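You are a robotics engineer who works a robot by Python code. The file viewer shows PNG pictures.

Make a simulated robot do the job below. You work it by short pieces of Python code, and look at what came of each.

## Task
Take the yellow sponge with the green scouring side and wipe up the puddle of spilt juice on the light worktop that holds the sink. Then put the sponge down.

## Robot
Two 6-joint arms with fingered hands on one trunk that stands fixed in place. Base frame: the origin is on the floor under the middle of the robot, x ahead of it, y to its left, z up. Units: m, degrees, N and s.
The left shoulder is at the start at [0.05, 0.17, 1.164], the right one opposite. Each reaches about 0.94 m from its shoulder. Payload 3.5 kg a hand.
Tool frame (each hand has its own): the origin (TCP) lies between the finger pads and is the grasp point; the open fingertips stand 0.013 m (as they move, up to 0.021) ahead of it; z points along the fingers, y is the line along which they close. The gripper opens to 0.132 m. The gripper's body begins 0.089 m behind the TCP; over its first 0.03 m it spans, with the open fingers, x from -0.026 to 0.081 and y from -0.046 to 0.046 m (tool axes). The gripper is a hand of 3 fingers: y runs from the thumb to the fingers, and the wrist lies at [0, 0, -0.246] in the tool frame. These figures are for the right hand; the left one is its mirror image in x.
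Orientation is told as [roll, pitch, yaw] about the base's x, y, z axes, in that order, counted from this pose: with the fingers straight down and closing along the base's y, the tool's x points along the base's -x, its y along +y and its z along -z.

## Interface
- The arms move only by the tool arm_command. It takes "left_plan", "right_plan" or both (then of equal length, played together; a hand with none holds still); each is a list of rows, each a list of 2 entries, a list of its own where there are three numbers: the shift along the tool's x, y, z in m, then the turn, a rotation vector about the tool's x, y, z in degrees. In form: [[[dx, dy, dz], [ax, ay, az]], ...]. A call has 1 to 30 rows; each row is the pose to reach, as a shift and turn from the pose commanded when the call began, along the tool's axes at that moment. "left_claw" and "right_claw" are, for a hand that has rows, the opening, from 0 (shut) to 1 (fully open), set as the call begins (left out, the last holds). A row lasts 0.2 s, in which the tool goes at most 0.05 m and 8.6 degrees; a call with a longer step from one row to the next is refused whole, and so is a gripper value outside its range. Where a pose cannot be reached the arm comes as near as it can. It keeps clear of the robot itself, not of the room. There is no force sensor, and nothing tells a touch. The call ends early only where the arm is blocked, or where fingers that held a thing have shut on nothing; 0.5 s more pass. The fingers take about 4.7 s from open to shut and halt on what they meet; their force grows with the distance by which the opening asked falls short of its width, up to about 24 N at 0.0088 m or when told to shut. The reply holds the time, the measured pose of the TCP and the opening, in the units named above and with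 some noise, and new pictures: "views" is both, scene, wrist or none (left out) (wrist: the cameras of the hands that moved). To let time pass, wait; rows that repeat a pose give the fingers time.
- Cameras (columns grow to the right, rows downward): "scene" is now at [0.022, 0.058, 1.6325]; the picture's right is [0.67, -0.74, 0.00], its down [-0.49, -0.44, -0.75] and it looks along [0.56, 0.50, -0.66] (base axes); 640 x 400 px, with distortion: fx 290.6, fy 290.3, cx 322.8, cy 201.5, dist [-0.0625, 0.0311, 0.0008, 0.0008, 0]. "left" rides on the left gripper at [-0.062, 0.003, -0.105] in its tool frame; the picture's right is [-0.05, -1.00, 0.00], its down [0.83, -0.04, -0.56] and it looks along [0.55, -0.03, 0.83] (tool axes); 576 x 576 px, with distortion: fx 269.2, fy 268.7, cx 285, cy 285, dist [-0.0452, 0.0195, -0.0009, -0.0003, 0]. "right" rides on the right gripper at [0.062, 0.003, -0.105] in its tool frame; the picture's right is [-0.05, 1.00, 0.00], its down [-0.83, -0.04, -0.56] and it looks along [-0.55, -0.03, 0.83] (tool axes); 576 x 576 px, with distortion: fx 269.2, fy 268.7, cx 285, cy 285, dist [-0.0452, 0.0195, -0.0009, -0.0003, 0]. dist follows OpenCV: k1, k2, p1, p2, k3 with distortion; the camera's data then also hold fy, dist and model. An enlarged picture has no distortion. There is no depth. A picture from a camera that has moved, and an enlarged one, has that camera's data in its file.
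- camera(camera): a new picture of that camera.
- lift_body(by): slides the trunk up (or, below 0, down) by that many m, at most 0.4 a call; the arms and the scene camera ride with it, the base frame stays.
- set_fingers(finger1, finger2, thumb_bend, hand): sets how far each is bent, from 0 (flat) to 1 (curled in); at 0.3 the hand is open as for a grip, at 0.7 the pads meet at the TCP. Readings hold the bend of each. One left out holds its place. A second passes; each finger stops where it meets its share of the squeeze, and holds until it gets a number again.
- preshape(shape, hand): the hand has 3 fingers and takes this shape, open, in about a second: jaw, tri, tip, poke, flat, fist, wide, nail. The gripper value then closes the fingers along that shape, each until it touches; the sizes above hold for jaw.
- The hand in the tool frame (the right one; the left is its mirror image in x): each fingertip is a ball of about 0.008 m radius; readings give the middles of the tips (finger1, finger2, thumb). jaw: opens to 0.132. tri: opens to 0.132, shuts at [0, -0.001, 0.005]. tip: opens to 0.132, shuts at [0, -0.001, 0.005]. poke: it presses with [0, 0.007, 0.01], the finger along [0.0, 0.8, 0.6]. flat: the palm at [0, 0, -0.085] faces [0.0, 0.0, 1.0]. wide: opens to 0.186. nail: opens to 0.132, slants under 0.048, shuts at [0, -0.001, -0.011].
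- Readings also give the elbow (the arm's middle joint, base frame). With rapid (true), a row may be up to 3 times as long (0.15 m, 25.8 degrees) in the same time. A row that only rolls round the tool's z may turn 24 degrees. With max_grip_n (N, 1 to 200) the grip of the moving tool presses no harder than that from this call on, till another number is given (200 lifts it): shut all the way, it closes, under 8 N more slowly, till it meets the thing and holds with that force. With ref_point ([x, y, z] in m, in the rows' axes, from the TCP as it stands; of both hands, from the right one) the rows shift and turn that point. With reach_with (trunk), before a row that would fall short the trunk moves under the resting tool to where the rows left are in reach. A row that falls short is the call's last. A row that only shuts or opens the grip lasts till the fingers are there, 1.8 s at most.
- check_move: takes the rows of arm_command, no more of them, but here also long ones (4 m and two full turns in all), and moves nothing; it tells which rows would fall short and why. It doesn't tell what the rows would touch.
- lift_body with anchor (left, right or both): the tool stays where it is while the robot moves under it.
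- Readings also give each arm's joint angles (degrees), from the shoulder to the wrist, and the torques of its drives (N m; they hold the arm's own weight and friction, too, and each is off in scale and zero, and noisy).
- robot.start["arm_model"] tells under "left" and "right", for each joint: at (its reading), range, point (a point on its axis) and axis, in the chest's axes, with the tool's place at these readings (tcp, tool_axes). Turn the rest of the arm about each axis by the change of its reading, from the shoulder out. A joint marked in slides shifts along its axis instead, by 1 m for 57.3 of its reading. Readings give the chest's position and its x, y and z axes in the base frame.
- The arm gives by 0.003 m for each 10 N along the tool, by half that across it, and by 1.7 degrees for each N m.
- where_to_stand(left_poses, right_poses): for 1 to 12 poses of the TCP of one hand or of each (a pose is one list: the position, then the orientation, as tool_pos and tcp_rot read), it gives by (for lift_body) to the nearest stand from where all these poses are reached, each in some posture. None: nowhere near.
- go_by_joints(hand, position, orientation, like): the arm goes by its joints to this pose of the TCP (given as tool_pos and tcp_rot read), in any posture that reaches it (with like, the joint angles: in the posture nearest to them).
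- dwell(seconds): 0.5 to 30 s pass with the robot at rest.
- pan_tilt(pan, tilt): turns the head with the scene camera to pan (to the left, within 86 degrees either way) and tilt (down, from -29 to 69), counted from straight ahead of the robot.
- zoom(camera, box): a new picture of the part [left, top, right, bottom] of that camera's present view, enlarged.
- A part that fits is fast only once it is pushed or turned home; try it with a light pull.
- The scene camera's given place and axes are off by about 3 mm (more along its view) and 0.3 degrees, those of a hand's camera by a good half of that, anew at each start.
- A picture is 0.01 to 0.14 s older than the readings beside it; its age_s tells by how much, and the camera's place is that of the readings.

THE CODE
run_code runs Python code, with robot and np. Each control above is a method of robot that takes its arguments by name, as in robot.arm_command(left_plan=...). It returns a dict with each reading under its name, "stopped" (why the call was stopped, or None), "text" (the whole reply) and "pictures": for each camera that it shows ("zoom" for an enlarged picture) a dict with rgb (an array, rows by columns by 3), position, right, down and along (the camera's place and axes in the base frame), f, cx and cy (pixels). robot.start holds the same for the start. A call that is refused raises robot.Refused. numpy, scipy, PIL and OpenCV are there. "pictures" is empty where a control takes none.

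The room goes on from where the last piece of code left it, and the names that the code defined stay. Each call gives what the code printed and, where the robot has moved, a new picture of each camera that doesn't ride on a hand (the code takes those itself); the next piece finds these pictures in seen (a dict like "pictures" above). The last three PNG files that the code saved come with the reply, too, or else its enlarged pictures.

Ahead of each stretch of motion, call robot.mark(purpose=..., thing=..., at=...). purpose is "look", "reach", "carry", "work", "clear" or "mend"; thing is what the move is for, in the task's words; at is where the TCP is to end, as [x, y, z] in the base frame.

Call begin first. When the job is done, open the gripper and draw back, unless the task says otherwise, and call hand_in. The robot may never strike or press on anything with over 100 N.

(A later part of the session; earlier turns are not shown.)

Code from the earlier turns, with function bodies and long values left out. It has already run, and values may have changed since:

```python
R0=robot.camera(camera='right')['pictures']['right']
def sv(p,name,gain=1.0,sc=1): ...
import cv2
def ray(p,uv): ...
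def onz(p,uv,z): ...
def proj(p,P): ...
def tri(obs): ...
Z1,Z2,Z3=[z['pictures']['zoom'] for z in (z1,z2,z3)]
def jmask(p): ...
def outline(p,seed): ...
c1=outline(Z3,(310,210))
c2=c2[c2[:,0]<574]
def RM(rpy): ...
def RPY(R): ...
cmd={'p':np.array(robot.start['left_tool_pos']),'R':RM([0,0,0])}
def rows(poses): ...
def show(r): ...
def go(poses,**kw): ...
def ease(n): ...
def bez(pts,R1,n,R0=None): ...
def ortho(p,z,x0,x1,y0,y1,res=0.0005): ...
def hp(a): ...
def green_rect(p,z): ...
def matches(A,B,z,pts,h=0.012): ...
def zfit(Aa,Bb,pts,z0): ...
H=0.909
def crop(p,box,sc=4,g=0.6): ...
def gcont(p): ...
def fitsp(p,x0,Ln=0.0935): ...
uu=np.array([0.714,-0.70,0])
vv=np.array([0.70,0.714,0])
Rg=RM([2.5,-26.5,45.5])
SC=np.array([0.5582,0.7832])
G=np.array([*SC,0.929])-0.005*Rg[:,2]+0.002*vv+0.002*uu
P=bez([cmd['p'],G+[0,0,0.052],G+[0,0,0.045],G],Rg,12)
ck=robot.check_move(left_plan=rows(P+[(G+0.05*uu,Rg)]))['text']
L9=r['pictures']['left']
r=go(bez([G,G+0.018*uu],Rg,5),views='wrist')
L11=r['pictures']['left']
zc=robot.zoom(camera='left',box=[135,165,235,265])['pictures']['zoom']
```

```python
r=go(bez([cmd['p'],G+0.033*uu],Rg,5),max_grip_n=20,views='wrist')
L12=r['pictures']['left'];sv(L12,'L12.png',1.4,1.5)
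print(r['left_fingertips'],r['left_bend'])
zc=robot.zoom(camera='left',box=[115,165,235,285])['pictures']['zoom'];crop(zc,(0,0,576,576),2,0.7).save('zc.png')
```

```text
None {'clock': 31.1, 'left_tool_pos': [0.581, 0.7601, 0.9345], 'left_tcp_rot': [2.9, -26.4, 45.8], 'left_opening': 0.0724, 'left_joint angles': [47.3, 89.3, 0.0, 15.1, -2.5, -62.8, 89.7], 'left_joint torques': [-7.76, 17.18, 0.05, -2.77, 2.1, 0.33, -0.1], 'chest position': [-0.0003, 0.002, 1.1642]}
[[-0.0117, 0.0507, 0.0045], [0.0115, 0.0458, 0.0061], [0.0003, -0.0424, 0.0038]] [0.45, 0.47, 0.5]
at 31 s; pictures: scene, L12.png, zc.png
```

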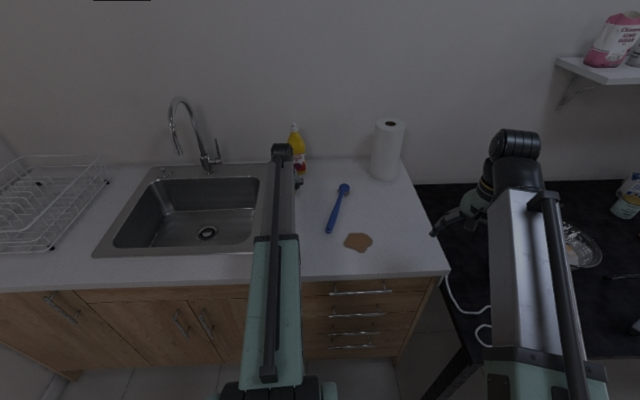

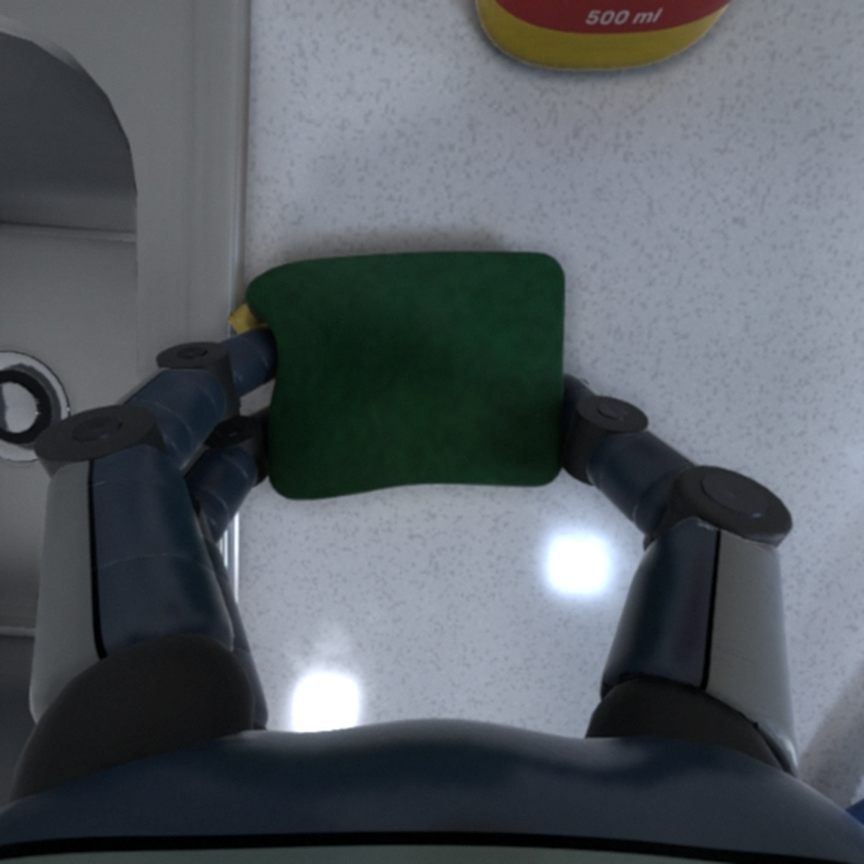

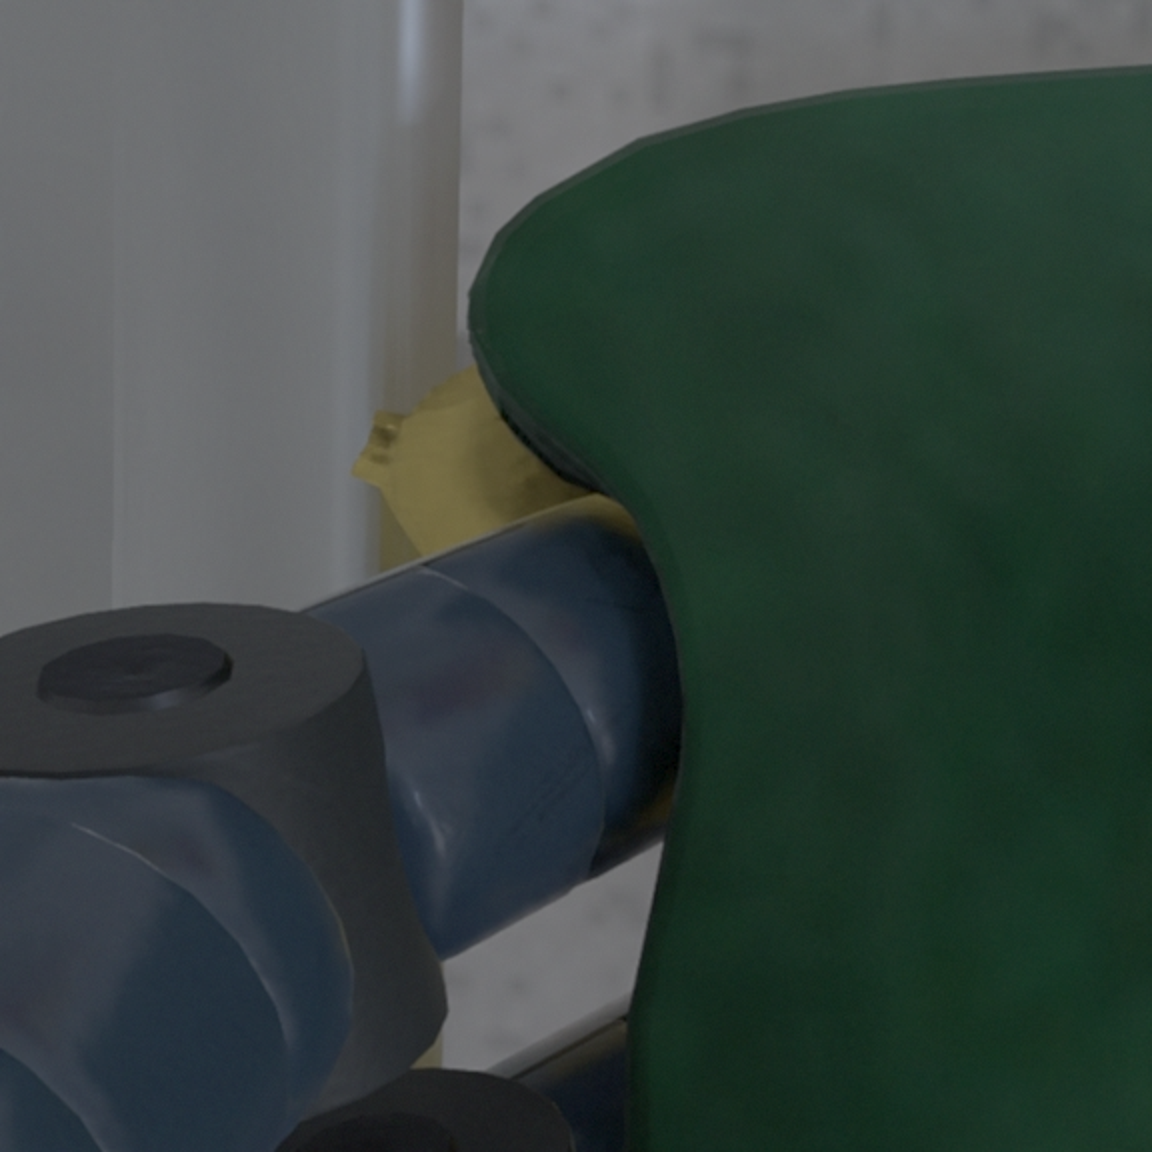

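```python
print('tip',onz(zc,[(355/2,465/2)],H+0.003)@np.array([uu,vv]).T)
r=go(bez([cmd['p'],G+0.047*uu-0.007*vv+[0,0,0.002]],Rg,5),left_claw=0.5,max_grip_n=200,views='wrist')
L13=r['pictures']['left'];sv(L13,'L13.png',1.4,1.5)
print(r['left_fingertips'],r['left_bend'])
zc=robot.zoom(camera='left',box=[95,155,215,275])['pictures']['zoom'];crop(zc,(0,0,576,576),2,0.7).save('zc.png')
```

```text
tip [[-0.1911  0.9746]]
None {'clock': 32.7, 'left_tool_pos': [0.5876, 0.7419, 0.9348], 'left_tcp_rot': [2.6, -26.4, 45.5], 'left_opening': 0.0606, 'left_joint angles': [45.9, 89.4, 0.0, 14.6, -2.8, -63.0, 91.0], 'left_joint torques': [-0.71, 15.92, -0.09, -0.94, 0.12, 0.36, -0.06], 'chest position': [0.0014, 0.0012, 1.1626]}
[[-0.0119, 0.0371, 0.0051], [0.0118, 0.0362, 0.0058], [0.0004, -0.0409, 0.0041]] [0.52, 0.53, 0.51]
at 33 s; pictures: scene, L13.png, zc.png
```

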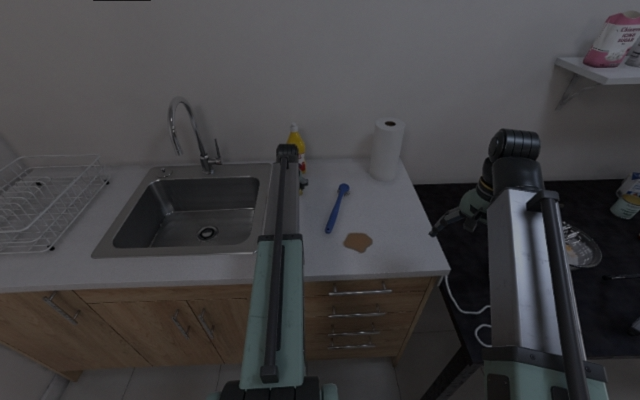

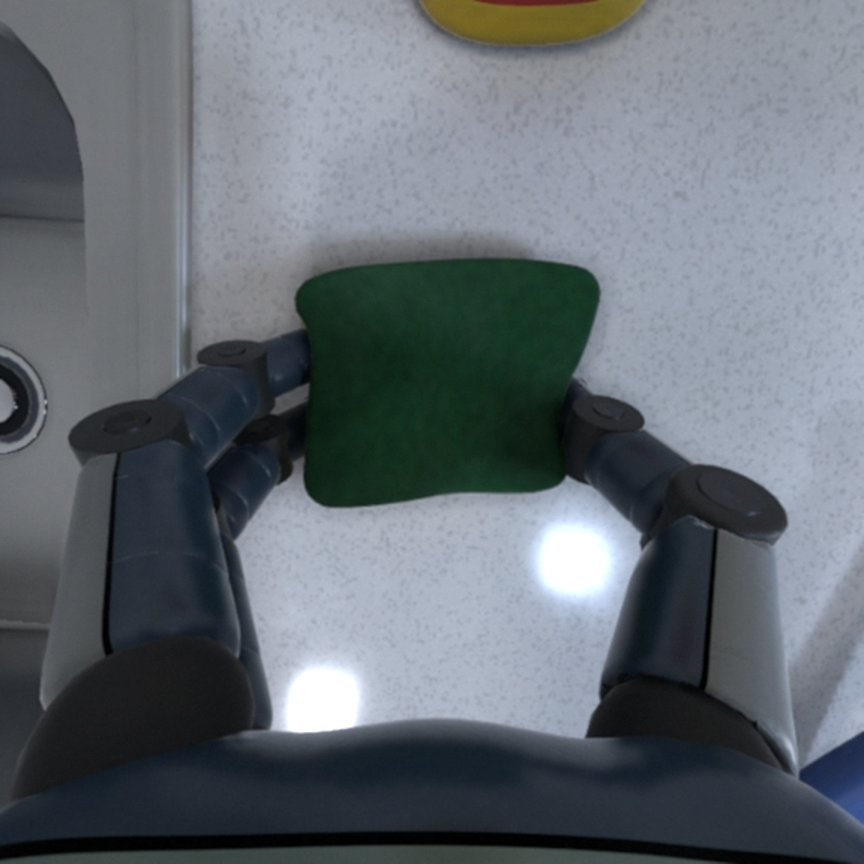

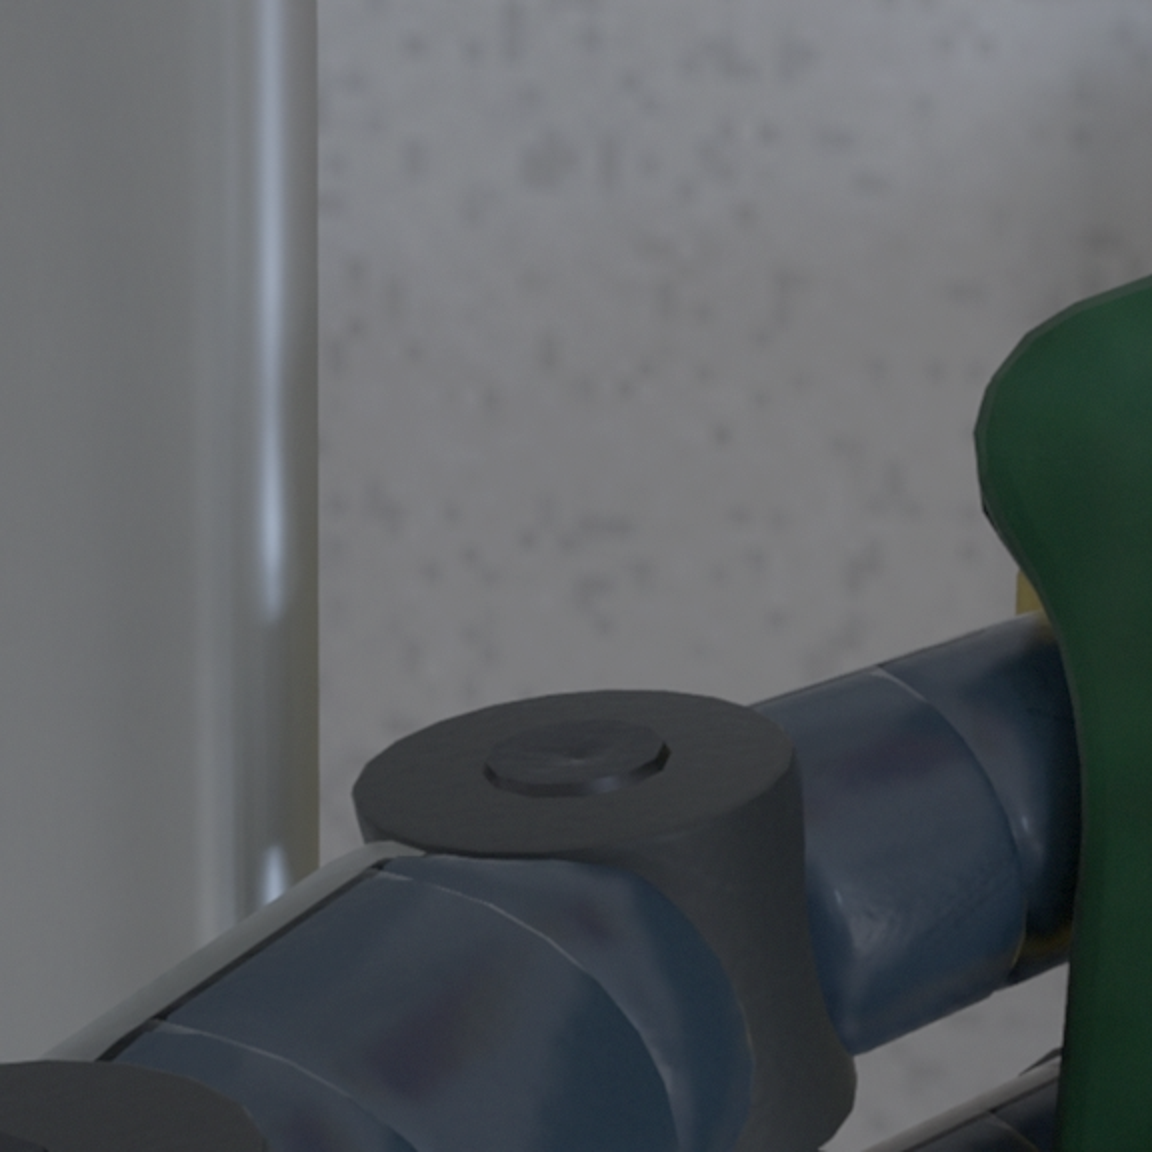

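```python
pud=onz(Z3,c1,H);pudR=onz(R0,c2,H)
UV=np.array([uu,vv]).T
print('puddle u,v',(pud@UV).min(0),(pud@UV).max(0),(pudR@UV).min(0),(pudR@UV).max(0))
PC=pud.mean(0);print(PC,PC@UV)
Rw=RM([1.0,-26.5,-44.4])
A0=PC-0.02*uu;A0[2]=0.985
robot.mark(purpose='carry',thing='yellow sponge with the green scouring side',at=A0.tolist())
p0=cmd['p'].copy()
r=go(bez([p0,p0+[0,0,0.02],p0+[-0.002,-0.008,0.035]],Rg,4),left_claw=0.53,views='wrist')
L14=r['pictures']['left'];sv(L14,'L14.png',1.4,1.5)
a13=cv2.contourArea(gcont(L13));a14=cv2.contourArea(gcont(L14));print(a13,a14)
if a14>0.9*a13:
    p0=cmd['p'].copy()
    P=bez([p0,p0+[-0.01,-0.07,0.06],A0+[0,0.07,0.045],A0],Rw,17)
    ck=robot.check_move(left_plan=rows(P))['text'];print(ck)
    assert ck.startswith('every')
    r=go(P,views='wrist')
    L15=r['pictures']['left'];sv(L15,'L15.png',1.4,1.5)
    zs=robot.zoom(camera='scene',box=[305,185,415,265])['pictures']['zoom'];crop(zs,(0,0,640,397),2).save('zs.png')
```

```text
puddle u,v [0.0774 0.6304] [0.1723 0.7146] [0.0792 0.6383] [0.1712 0.7197]
[0.562 0.395 0.909] [0.1248 0.6754]
None {'clock': 34.1, 'left_tool_pos': [0.5862, 0.7333, 0.971], 'left_tcp_rot': [2.6, -26.4, 45.5], 'left_opening': 0.0565, 'left_joint angles': [45.5, 92.5, 0.0, 14.3, -2.9, -66.1, 91.2], 'left_joint torques': [-0.28, 16.97, 0.07, 0.66, 0.04, 0.45, -0.02], 'chest position': [0.0014, 0.0012, 1.1626]}
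27674.5 22163.0
at 34 s; pictures: scene, L14.png
```

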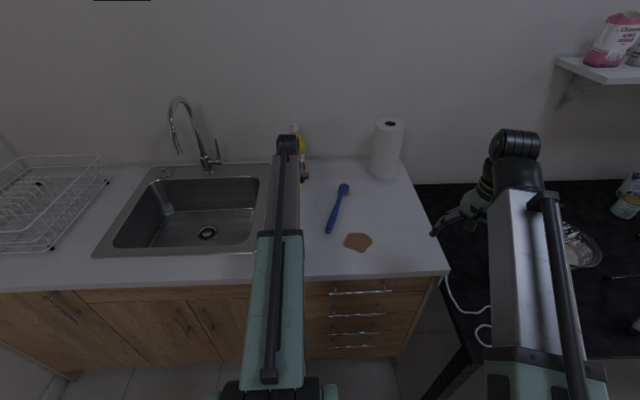

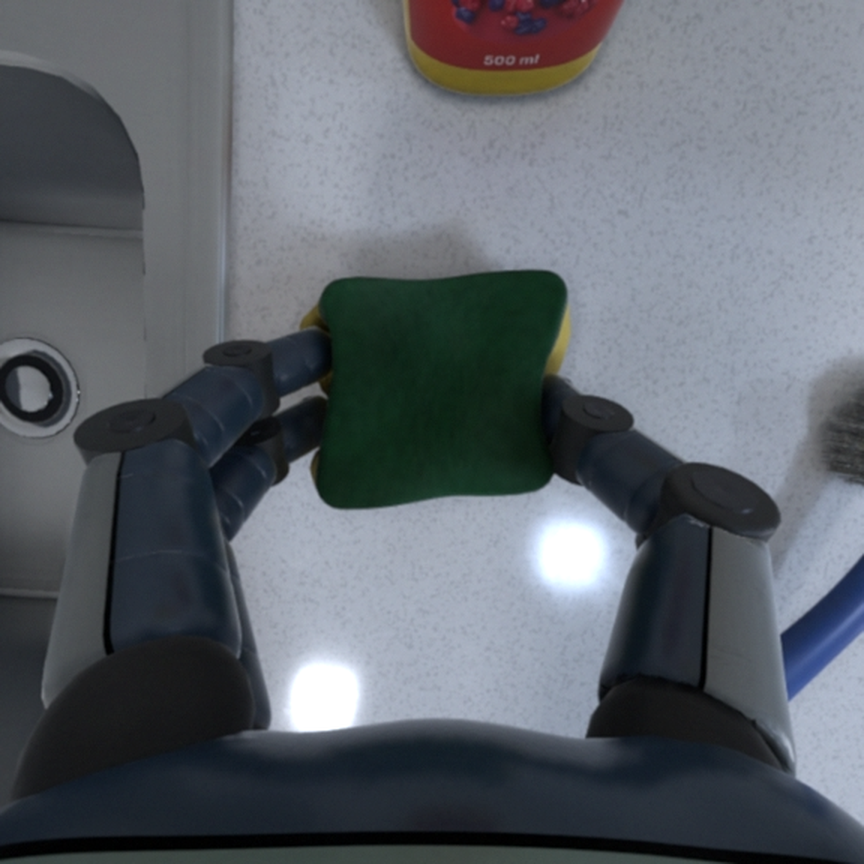

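```python
L14b=robot.camera(camera='left')['pictures']['left'];sv(L14b,'L14b.png',1.4,1.5)
print(cv2.contourArea(gcont(L14b)))
print(robot.check_move(left_plan=[[[0,0,0],[0,0,0]]])['text'])
zs=robot.zoom(camera='scene',box=[275,155,345,205])['pictures']['zoom'];crop(zs,(0,0,640,397),2).save('zs.png')
```

```text
20880.5
every row is in reach
left fingertips at the last pose, as now bent (base frame): [[0.57, 0.768, 0.972], [0.554, 0.753, 0.962], [0.616, 0.709, 0.966]]
at 34 s; pictures: scene, L14b.png, zs.png
```

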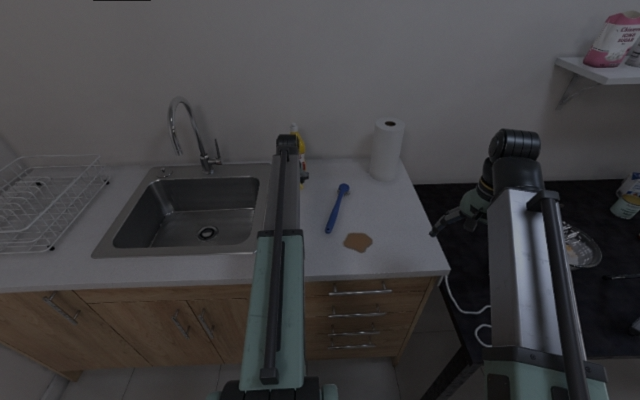

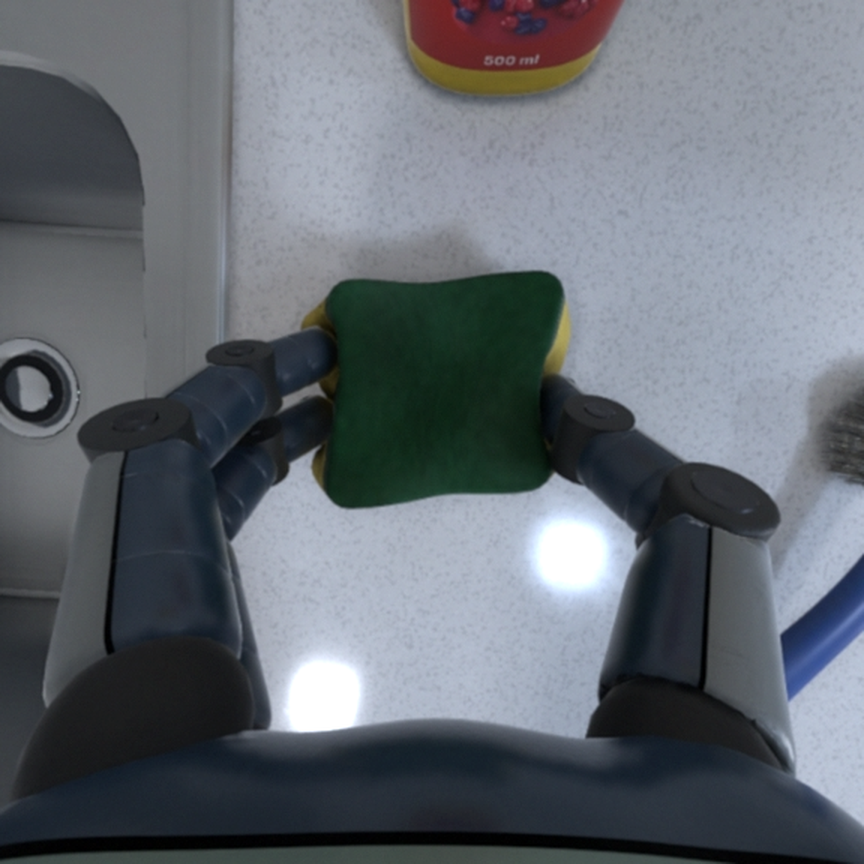

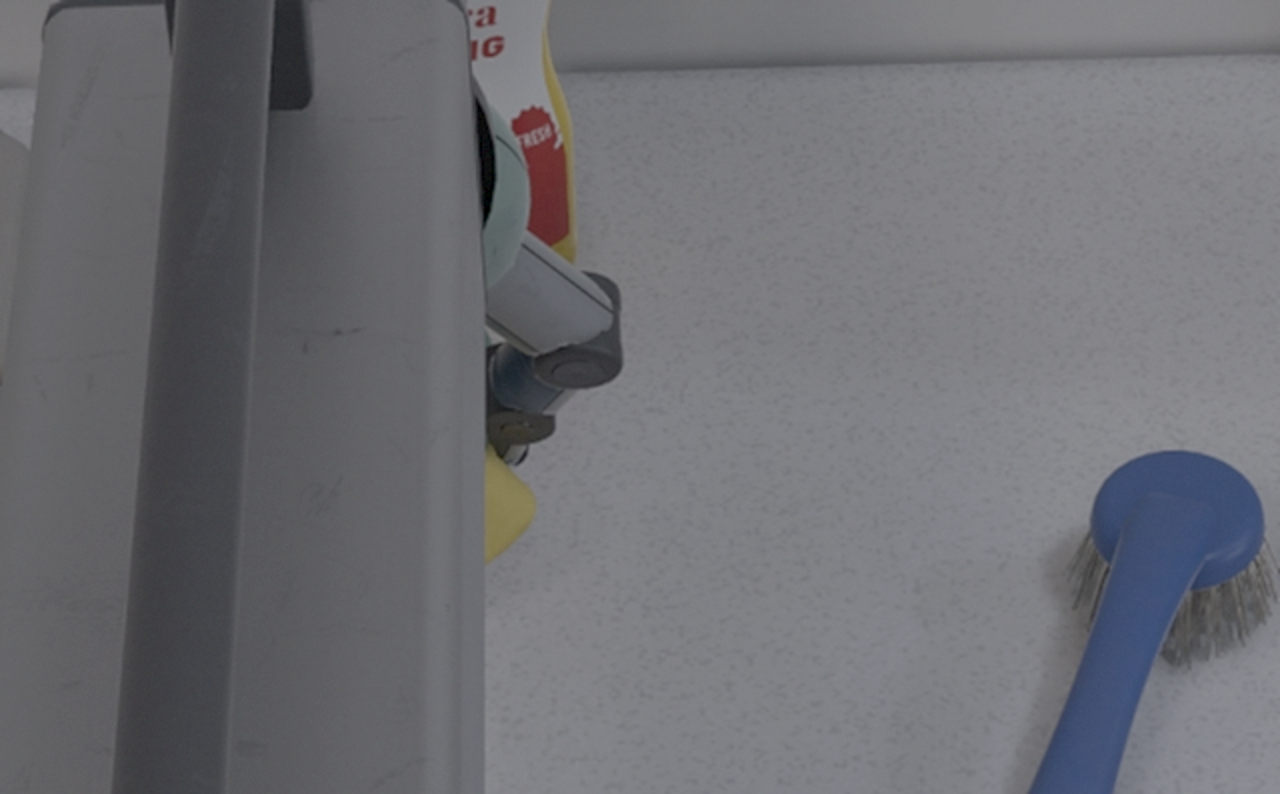

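```python
r=go([(cmd['p'].copy(),Rg)],left_claw=0.57,max_grip_n=8,views='wrist')
L14=r['pictures']['left'];sv(L14,'L14.png',1.4,1.5)
print(cv2.contourArea(gcont(L14)),r['left_fingertips'])
zs=robot.zoom(camera='scene',box=[275,155,345,205])['pictures']['zoom'];crop(zs,(0,0,640,397),2).save('zs.png')
```

```text
None {'clock': 35.5, 'left_tool_pos': [0.5862, 0.7334, 0.971], 'left_tcp_rot': [2.6, -26.4, 45.5], 'left_opening': 0.0779, 'left_joint angles': [45.5, 92.5, 0.0, 14.3, -2.9, -66.1, 91.2], 'left_joint torques': [-0.24, 16.68, -0.13, 0.37, 0.0, 0.48, -0.06], 'chest position': [0.0014, 0.0012, 1.1626]}
30706.5 [[-0.0121, 0.0466, 0.0041], [0.0119, 0.0458, 0.0052], [0.0001, -0.0465, 0.0039]]
at 36 s; pictures: scene, L14.png, zs.png
```

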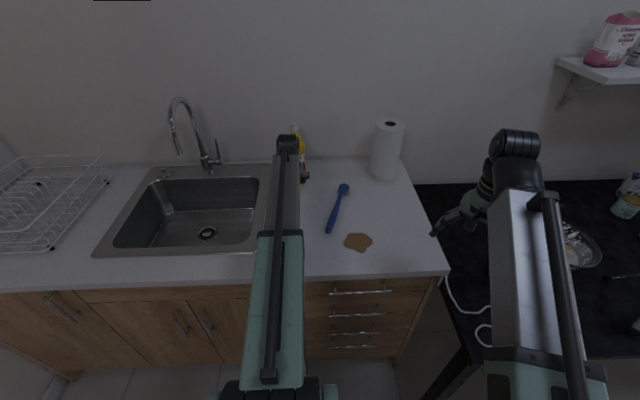

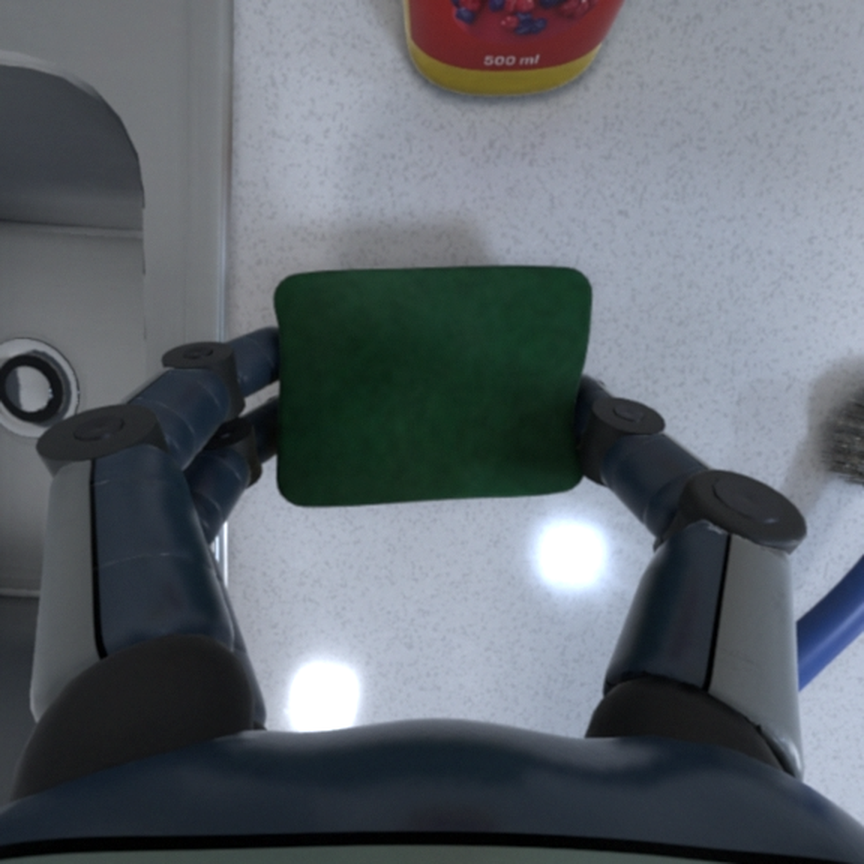

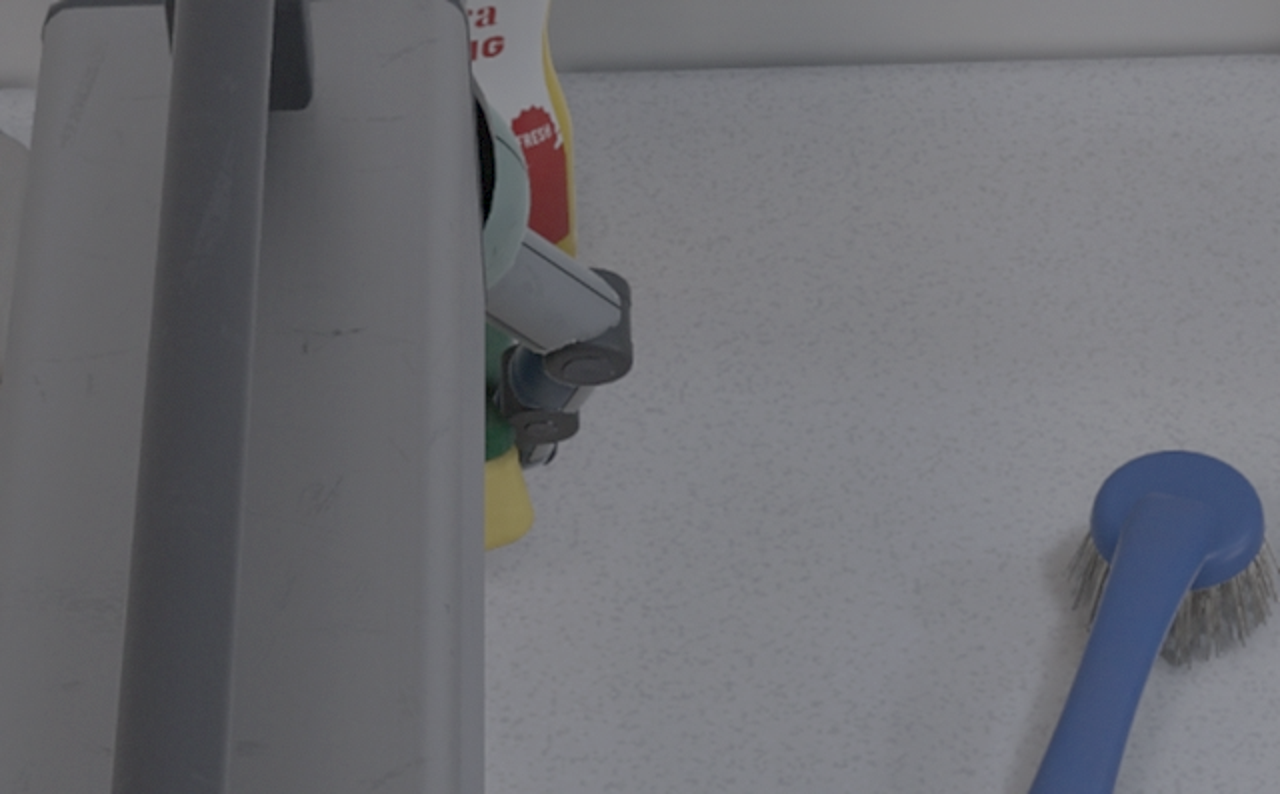

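```python
Rw=RM([2.0,-26.5,-44.4])
A0=PC-0.025*uu+0.003*vv;A0[2]=0.97
robot.mark(purpose='carry',thing='yellow sponge with the green scouring side',at=A0.tolist())
p0=cmd['p'].copy()
P=bez([p0,p0+[-0.015,-0.08,0.05],A0+[0,0.05,0.055],A0],Rw,17)
ck=robot.check_move(left_plan=rows(P))['text'];print(ck)
assert ck.startswith('every')
r=go(P,views='wrist')
L15=r['pictures']['left'];sv(L15,'L15.png',1.4,1.5)
zs=robot.zoom(camera='scene',box=[305,195,405,265])['pictures']['zoom'];crop(zs,(0,0,640,397),2).save('zs.png')
R1=robot.camera(camera='right')['pictures']['right'];sv(R1,'R1.png',1.2,1.5)
```

```text
every row is in reach
left fingertips at the last pose, as now bent (base frame): [[0.588, 0.437, 0.972], [0.572, 0.451, 0.962], [0.518, 0.38, 0.965]]
None {'clock': 39.9, 'left_tool_pos': [0.5471, 0.4121, 0.9708], 'left_tcp_rot': [2.0, -26.7, -44.4], 'left_opening': 0.0758, 'left_joint angles': [37.2, 93.1, 0.0, 5.7, 25.9, -87.0, 8.9], 'left_joint torques': [-0.14, 12.85, -0.04, 0.84, 0.56, 0.04, -0.02], 'chest position': [0.0014, 0.001, 1.1626]}
at 40 s; pictures: scene, L15.png, zs.png, R1.png
```

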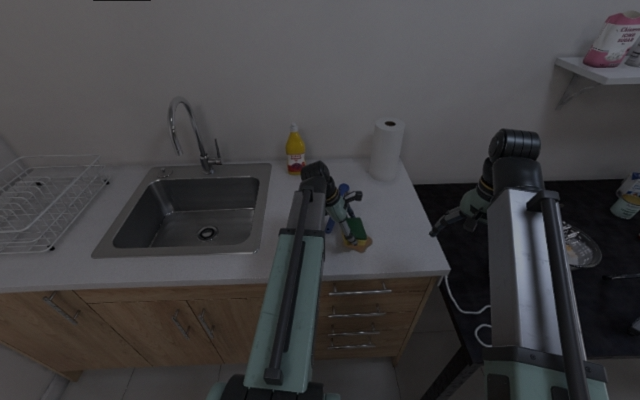

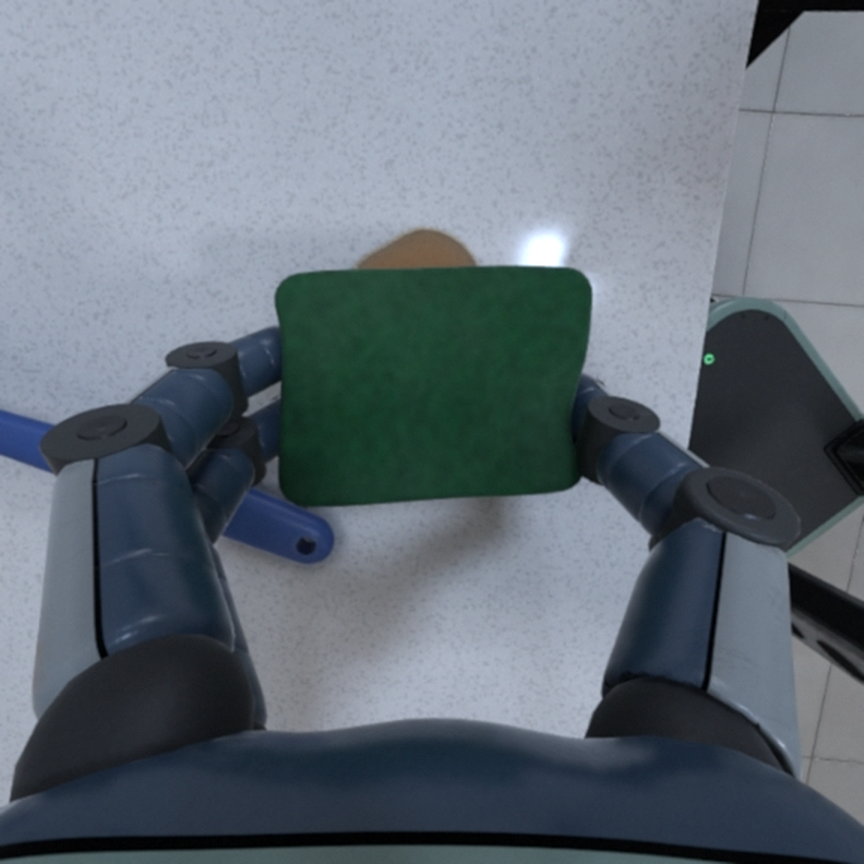

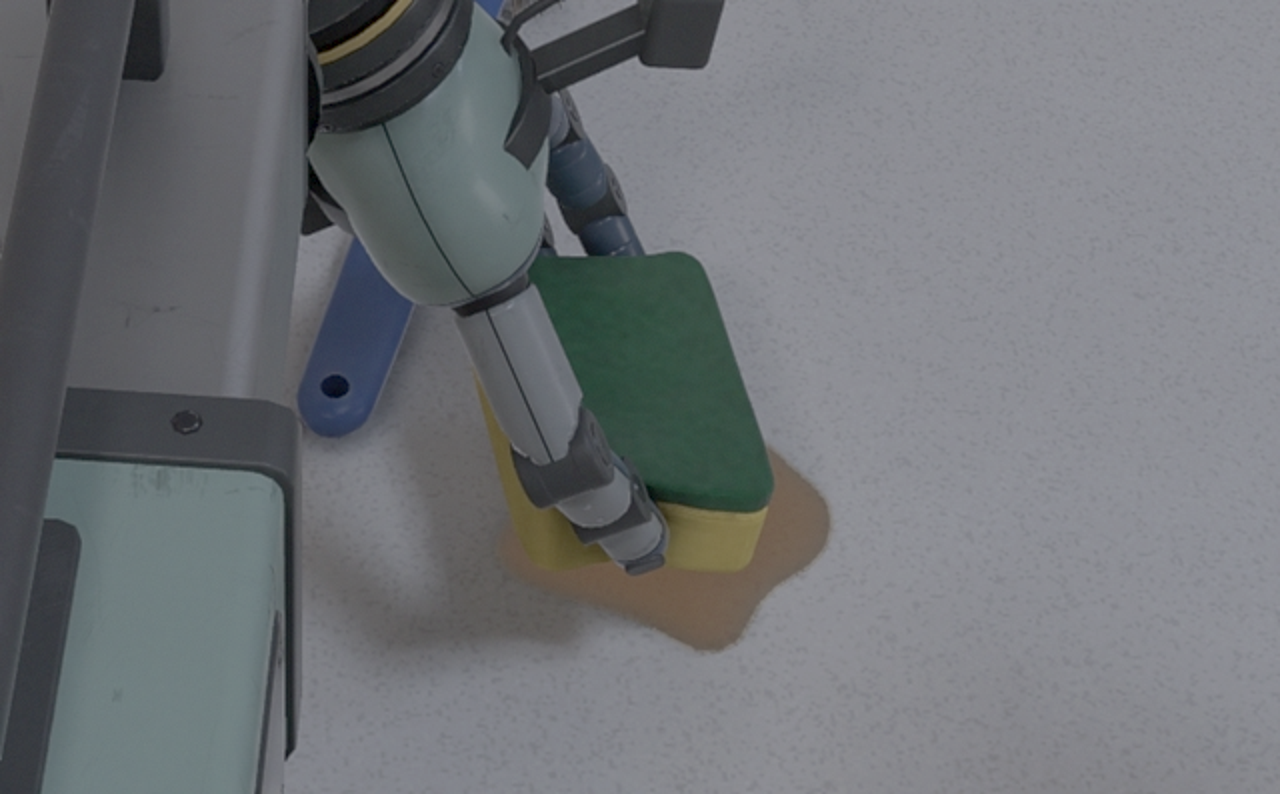

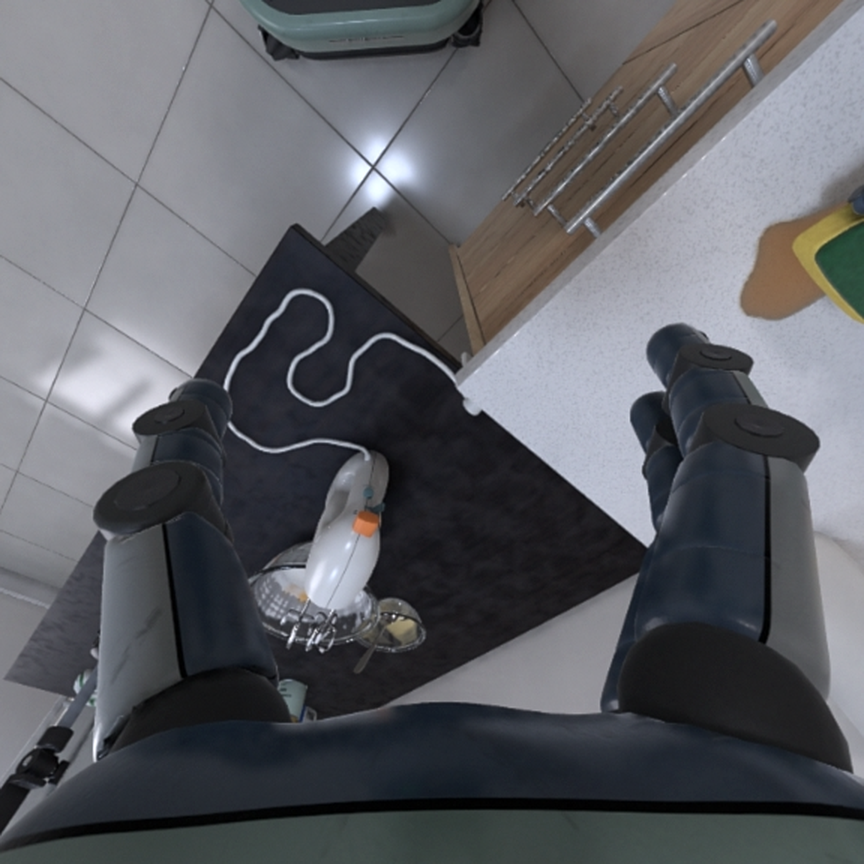

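```python
print('brush side',(onz(L15,np.array([(325,520),(285,500),(250,488),(50,422)])/1.5,H+0.006)-PC)@UV)
print('puddle tip',(onz(L15,np.array([(425,230)])/1.5,H)-PC)@UV)
sp=(onz(L15,gcont(L15),0.9708+0.01)-PC)@UV;print('sponge',sp.min(0),sp.max(0))
def W(u,v,z): 
    p=PC+u*uu+v*vv;p[2]=z;return p
ZW=0.9295
robot.mark(purpose='work',thing='puddle of spilt juice',at=W(0.06,0.003,ZW).tolist())
r=go(bez([cmd['p'],W(-0.03,0.003,0.95),W(-0.03,0.003,ZW)],Rw,5),left_claw=0.54,views='wrist')
L16=r['pictures']['left'];sv(L16,'L16.png',1.4,1.5)
if r['stopped'] is None and r['left_joint torques'][1]>7:
    r=go(bez([cmd['p'],W(0.06,0.003,ZW)],Rw,16),views='wrist')
    L17=r['pictures']['left'];sv(L17,'L17.png',1.4,1.5)
zs=robot.zoom(camera='scene',box=[315,200,415,270])['pictures']['zoom'];crop(zs,(0,0,640,397),2).save('zs.png')
```

```text
brush side [[-0.0828  0.0464]
 [-0.0746  0.065 ]
 [-0.0701  0.0811]
 [-0.0458  0.1738]]
puddle tip [[0.0482 0.0088]]
sponge [-0.0532 -0.0413] [0.016  0.0452]
None {'clock': 42.2, 'left_tool_pos': [0.5441, 0.4162, 0.9315], 'left_tcp_rot': [2.0, -26.6, -44.4], 'left_opening': 0.0722, 'left_joint angles': [37.7, 88.6, 0.0, 5.6, 26.2, -83.3, 6.5], 'left_joint torques': [-0.63, 11.76, -0.06, -0.6, 0.48, 0.25, -0.05], 'chest position': [0.0012, 0.0009, 1.1626]}
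None {'clock': 45.8, 'left_tool_pos': [0.6067, 0.3532, 0.9307], 'left_tcp_rot': [1.9, -26.5, -44.3], 'left_opening': 0.0722, 'left_joint angles': [28.2, 88.7, 0.0, 6.7, 25.0, -79.3, 15.2], 'left_joint torques': [-0.95, 12.84, -0.11, -1.4, 0.55, 0.23, -0.02], 'chest position': [0.0014, 0.0009, 1.1626]}
at 46 s; pictures: scene, L16.png, L17.png, zs.png
```

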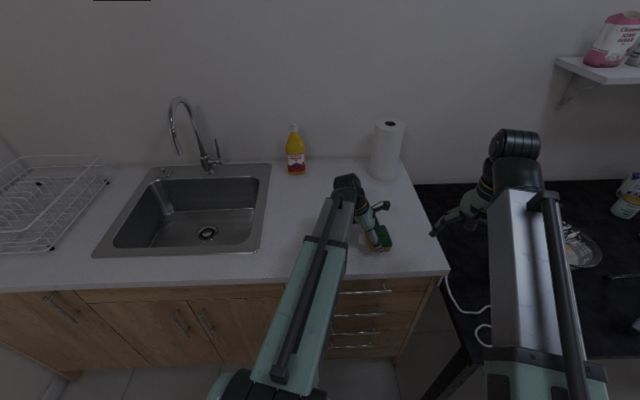

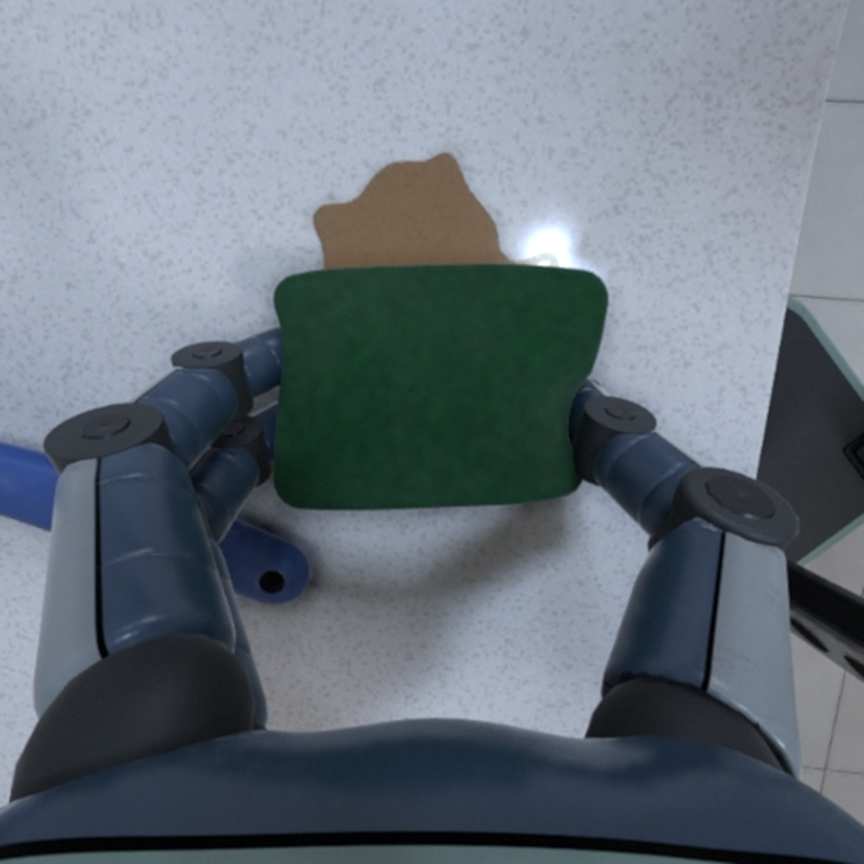

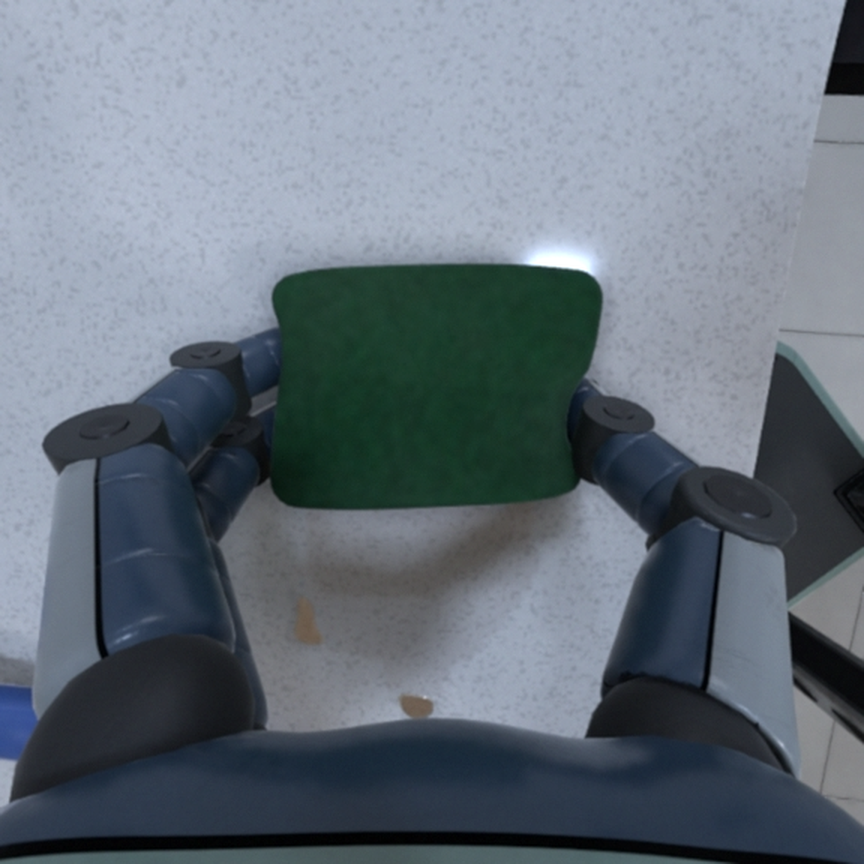

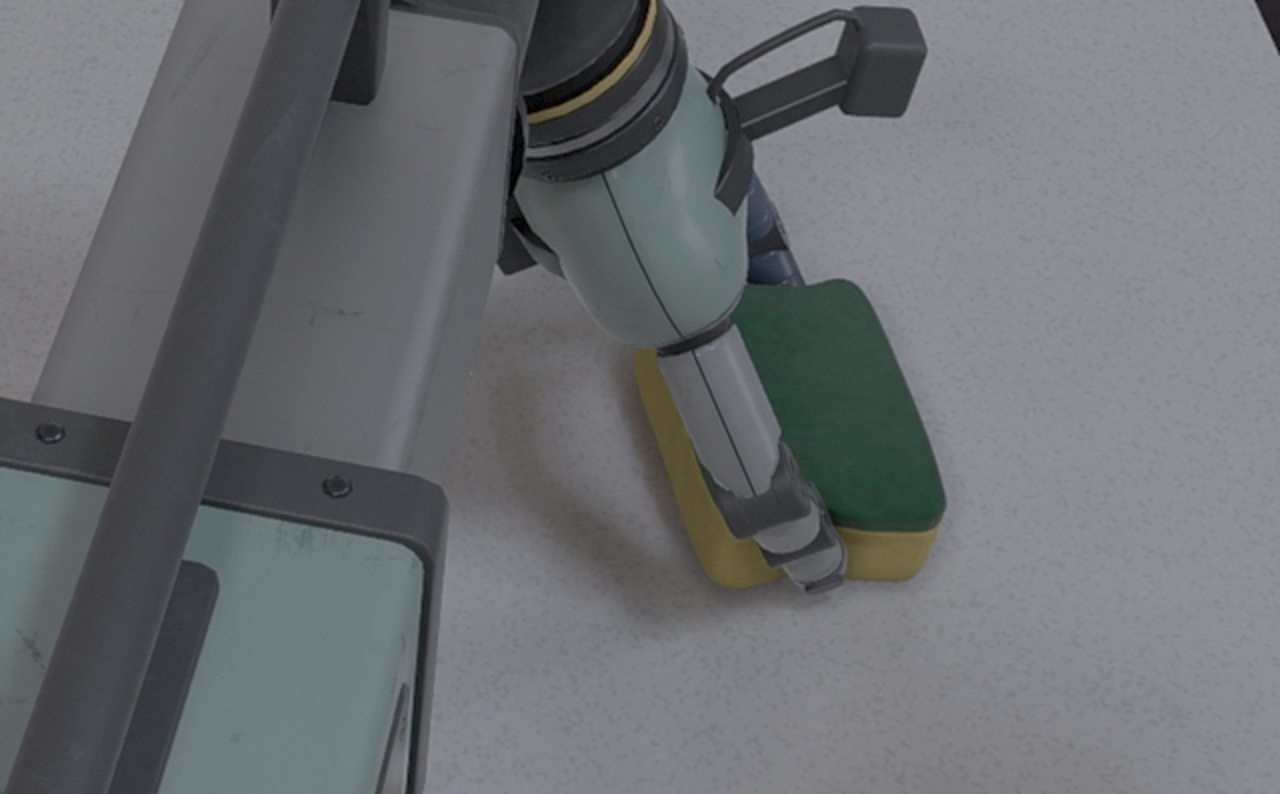

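```python
print('spots',(onz(L17,np.array([(305,600),(310,642),(296,625),(417,705),(417,717)])/1.5,H)-PC)@UV)
print('spread',(onz(L16,np.array([(315,210),(445,153),(555,260)])/1.5,H)-PC)@UV)
print('brush',(onz(L16,np.array([(310,570),(295,545),(245,520),(48,452)])/1.5,H+0.006)-PC)@UV)
sp=(onz(L17,gcont(L17),0.942)-PC)@UV;print('sponge',sp.min(0),sp.max(0))
zc=robot.zoom(camera='left',box=[140,260,430,550])['pictures']['zoom'];crop(zc,(0,0,576,576),2,0.8).save('zc.png')
zr=robot.zoom(camera='right',box=[436,90,576,230])['pictures']['zoom'];crop(zr,(0,0,576,576),2,1).save('zr.png')
```

```text
spots [[-0.018   0.0456]
 [-0.0358  0.0434]
 [-0.0289  0.049 ]
 [-0.0607 -0.0002]
 [-0.0662 -0.0005]]
spread [[ 0.0344  0.0441]
 [ 0.0547  0.002 ]
 [ 0.023  -0.0372]]
brush [[-0.0896  0.0408]
 [-0.0806  0.0463]
 [-0.0726  0.0642]
 [-0.0528  0.1343]]
sponge [ 0.031 -0.042] [0.1011 0.0464]
at 46 s; pictures: zc.png, zr.png
```

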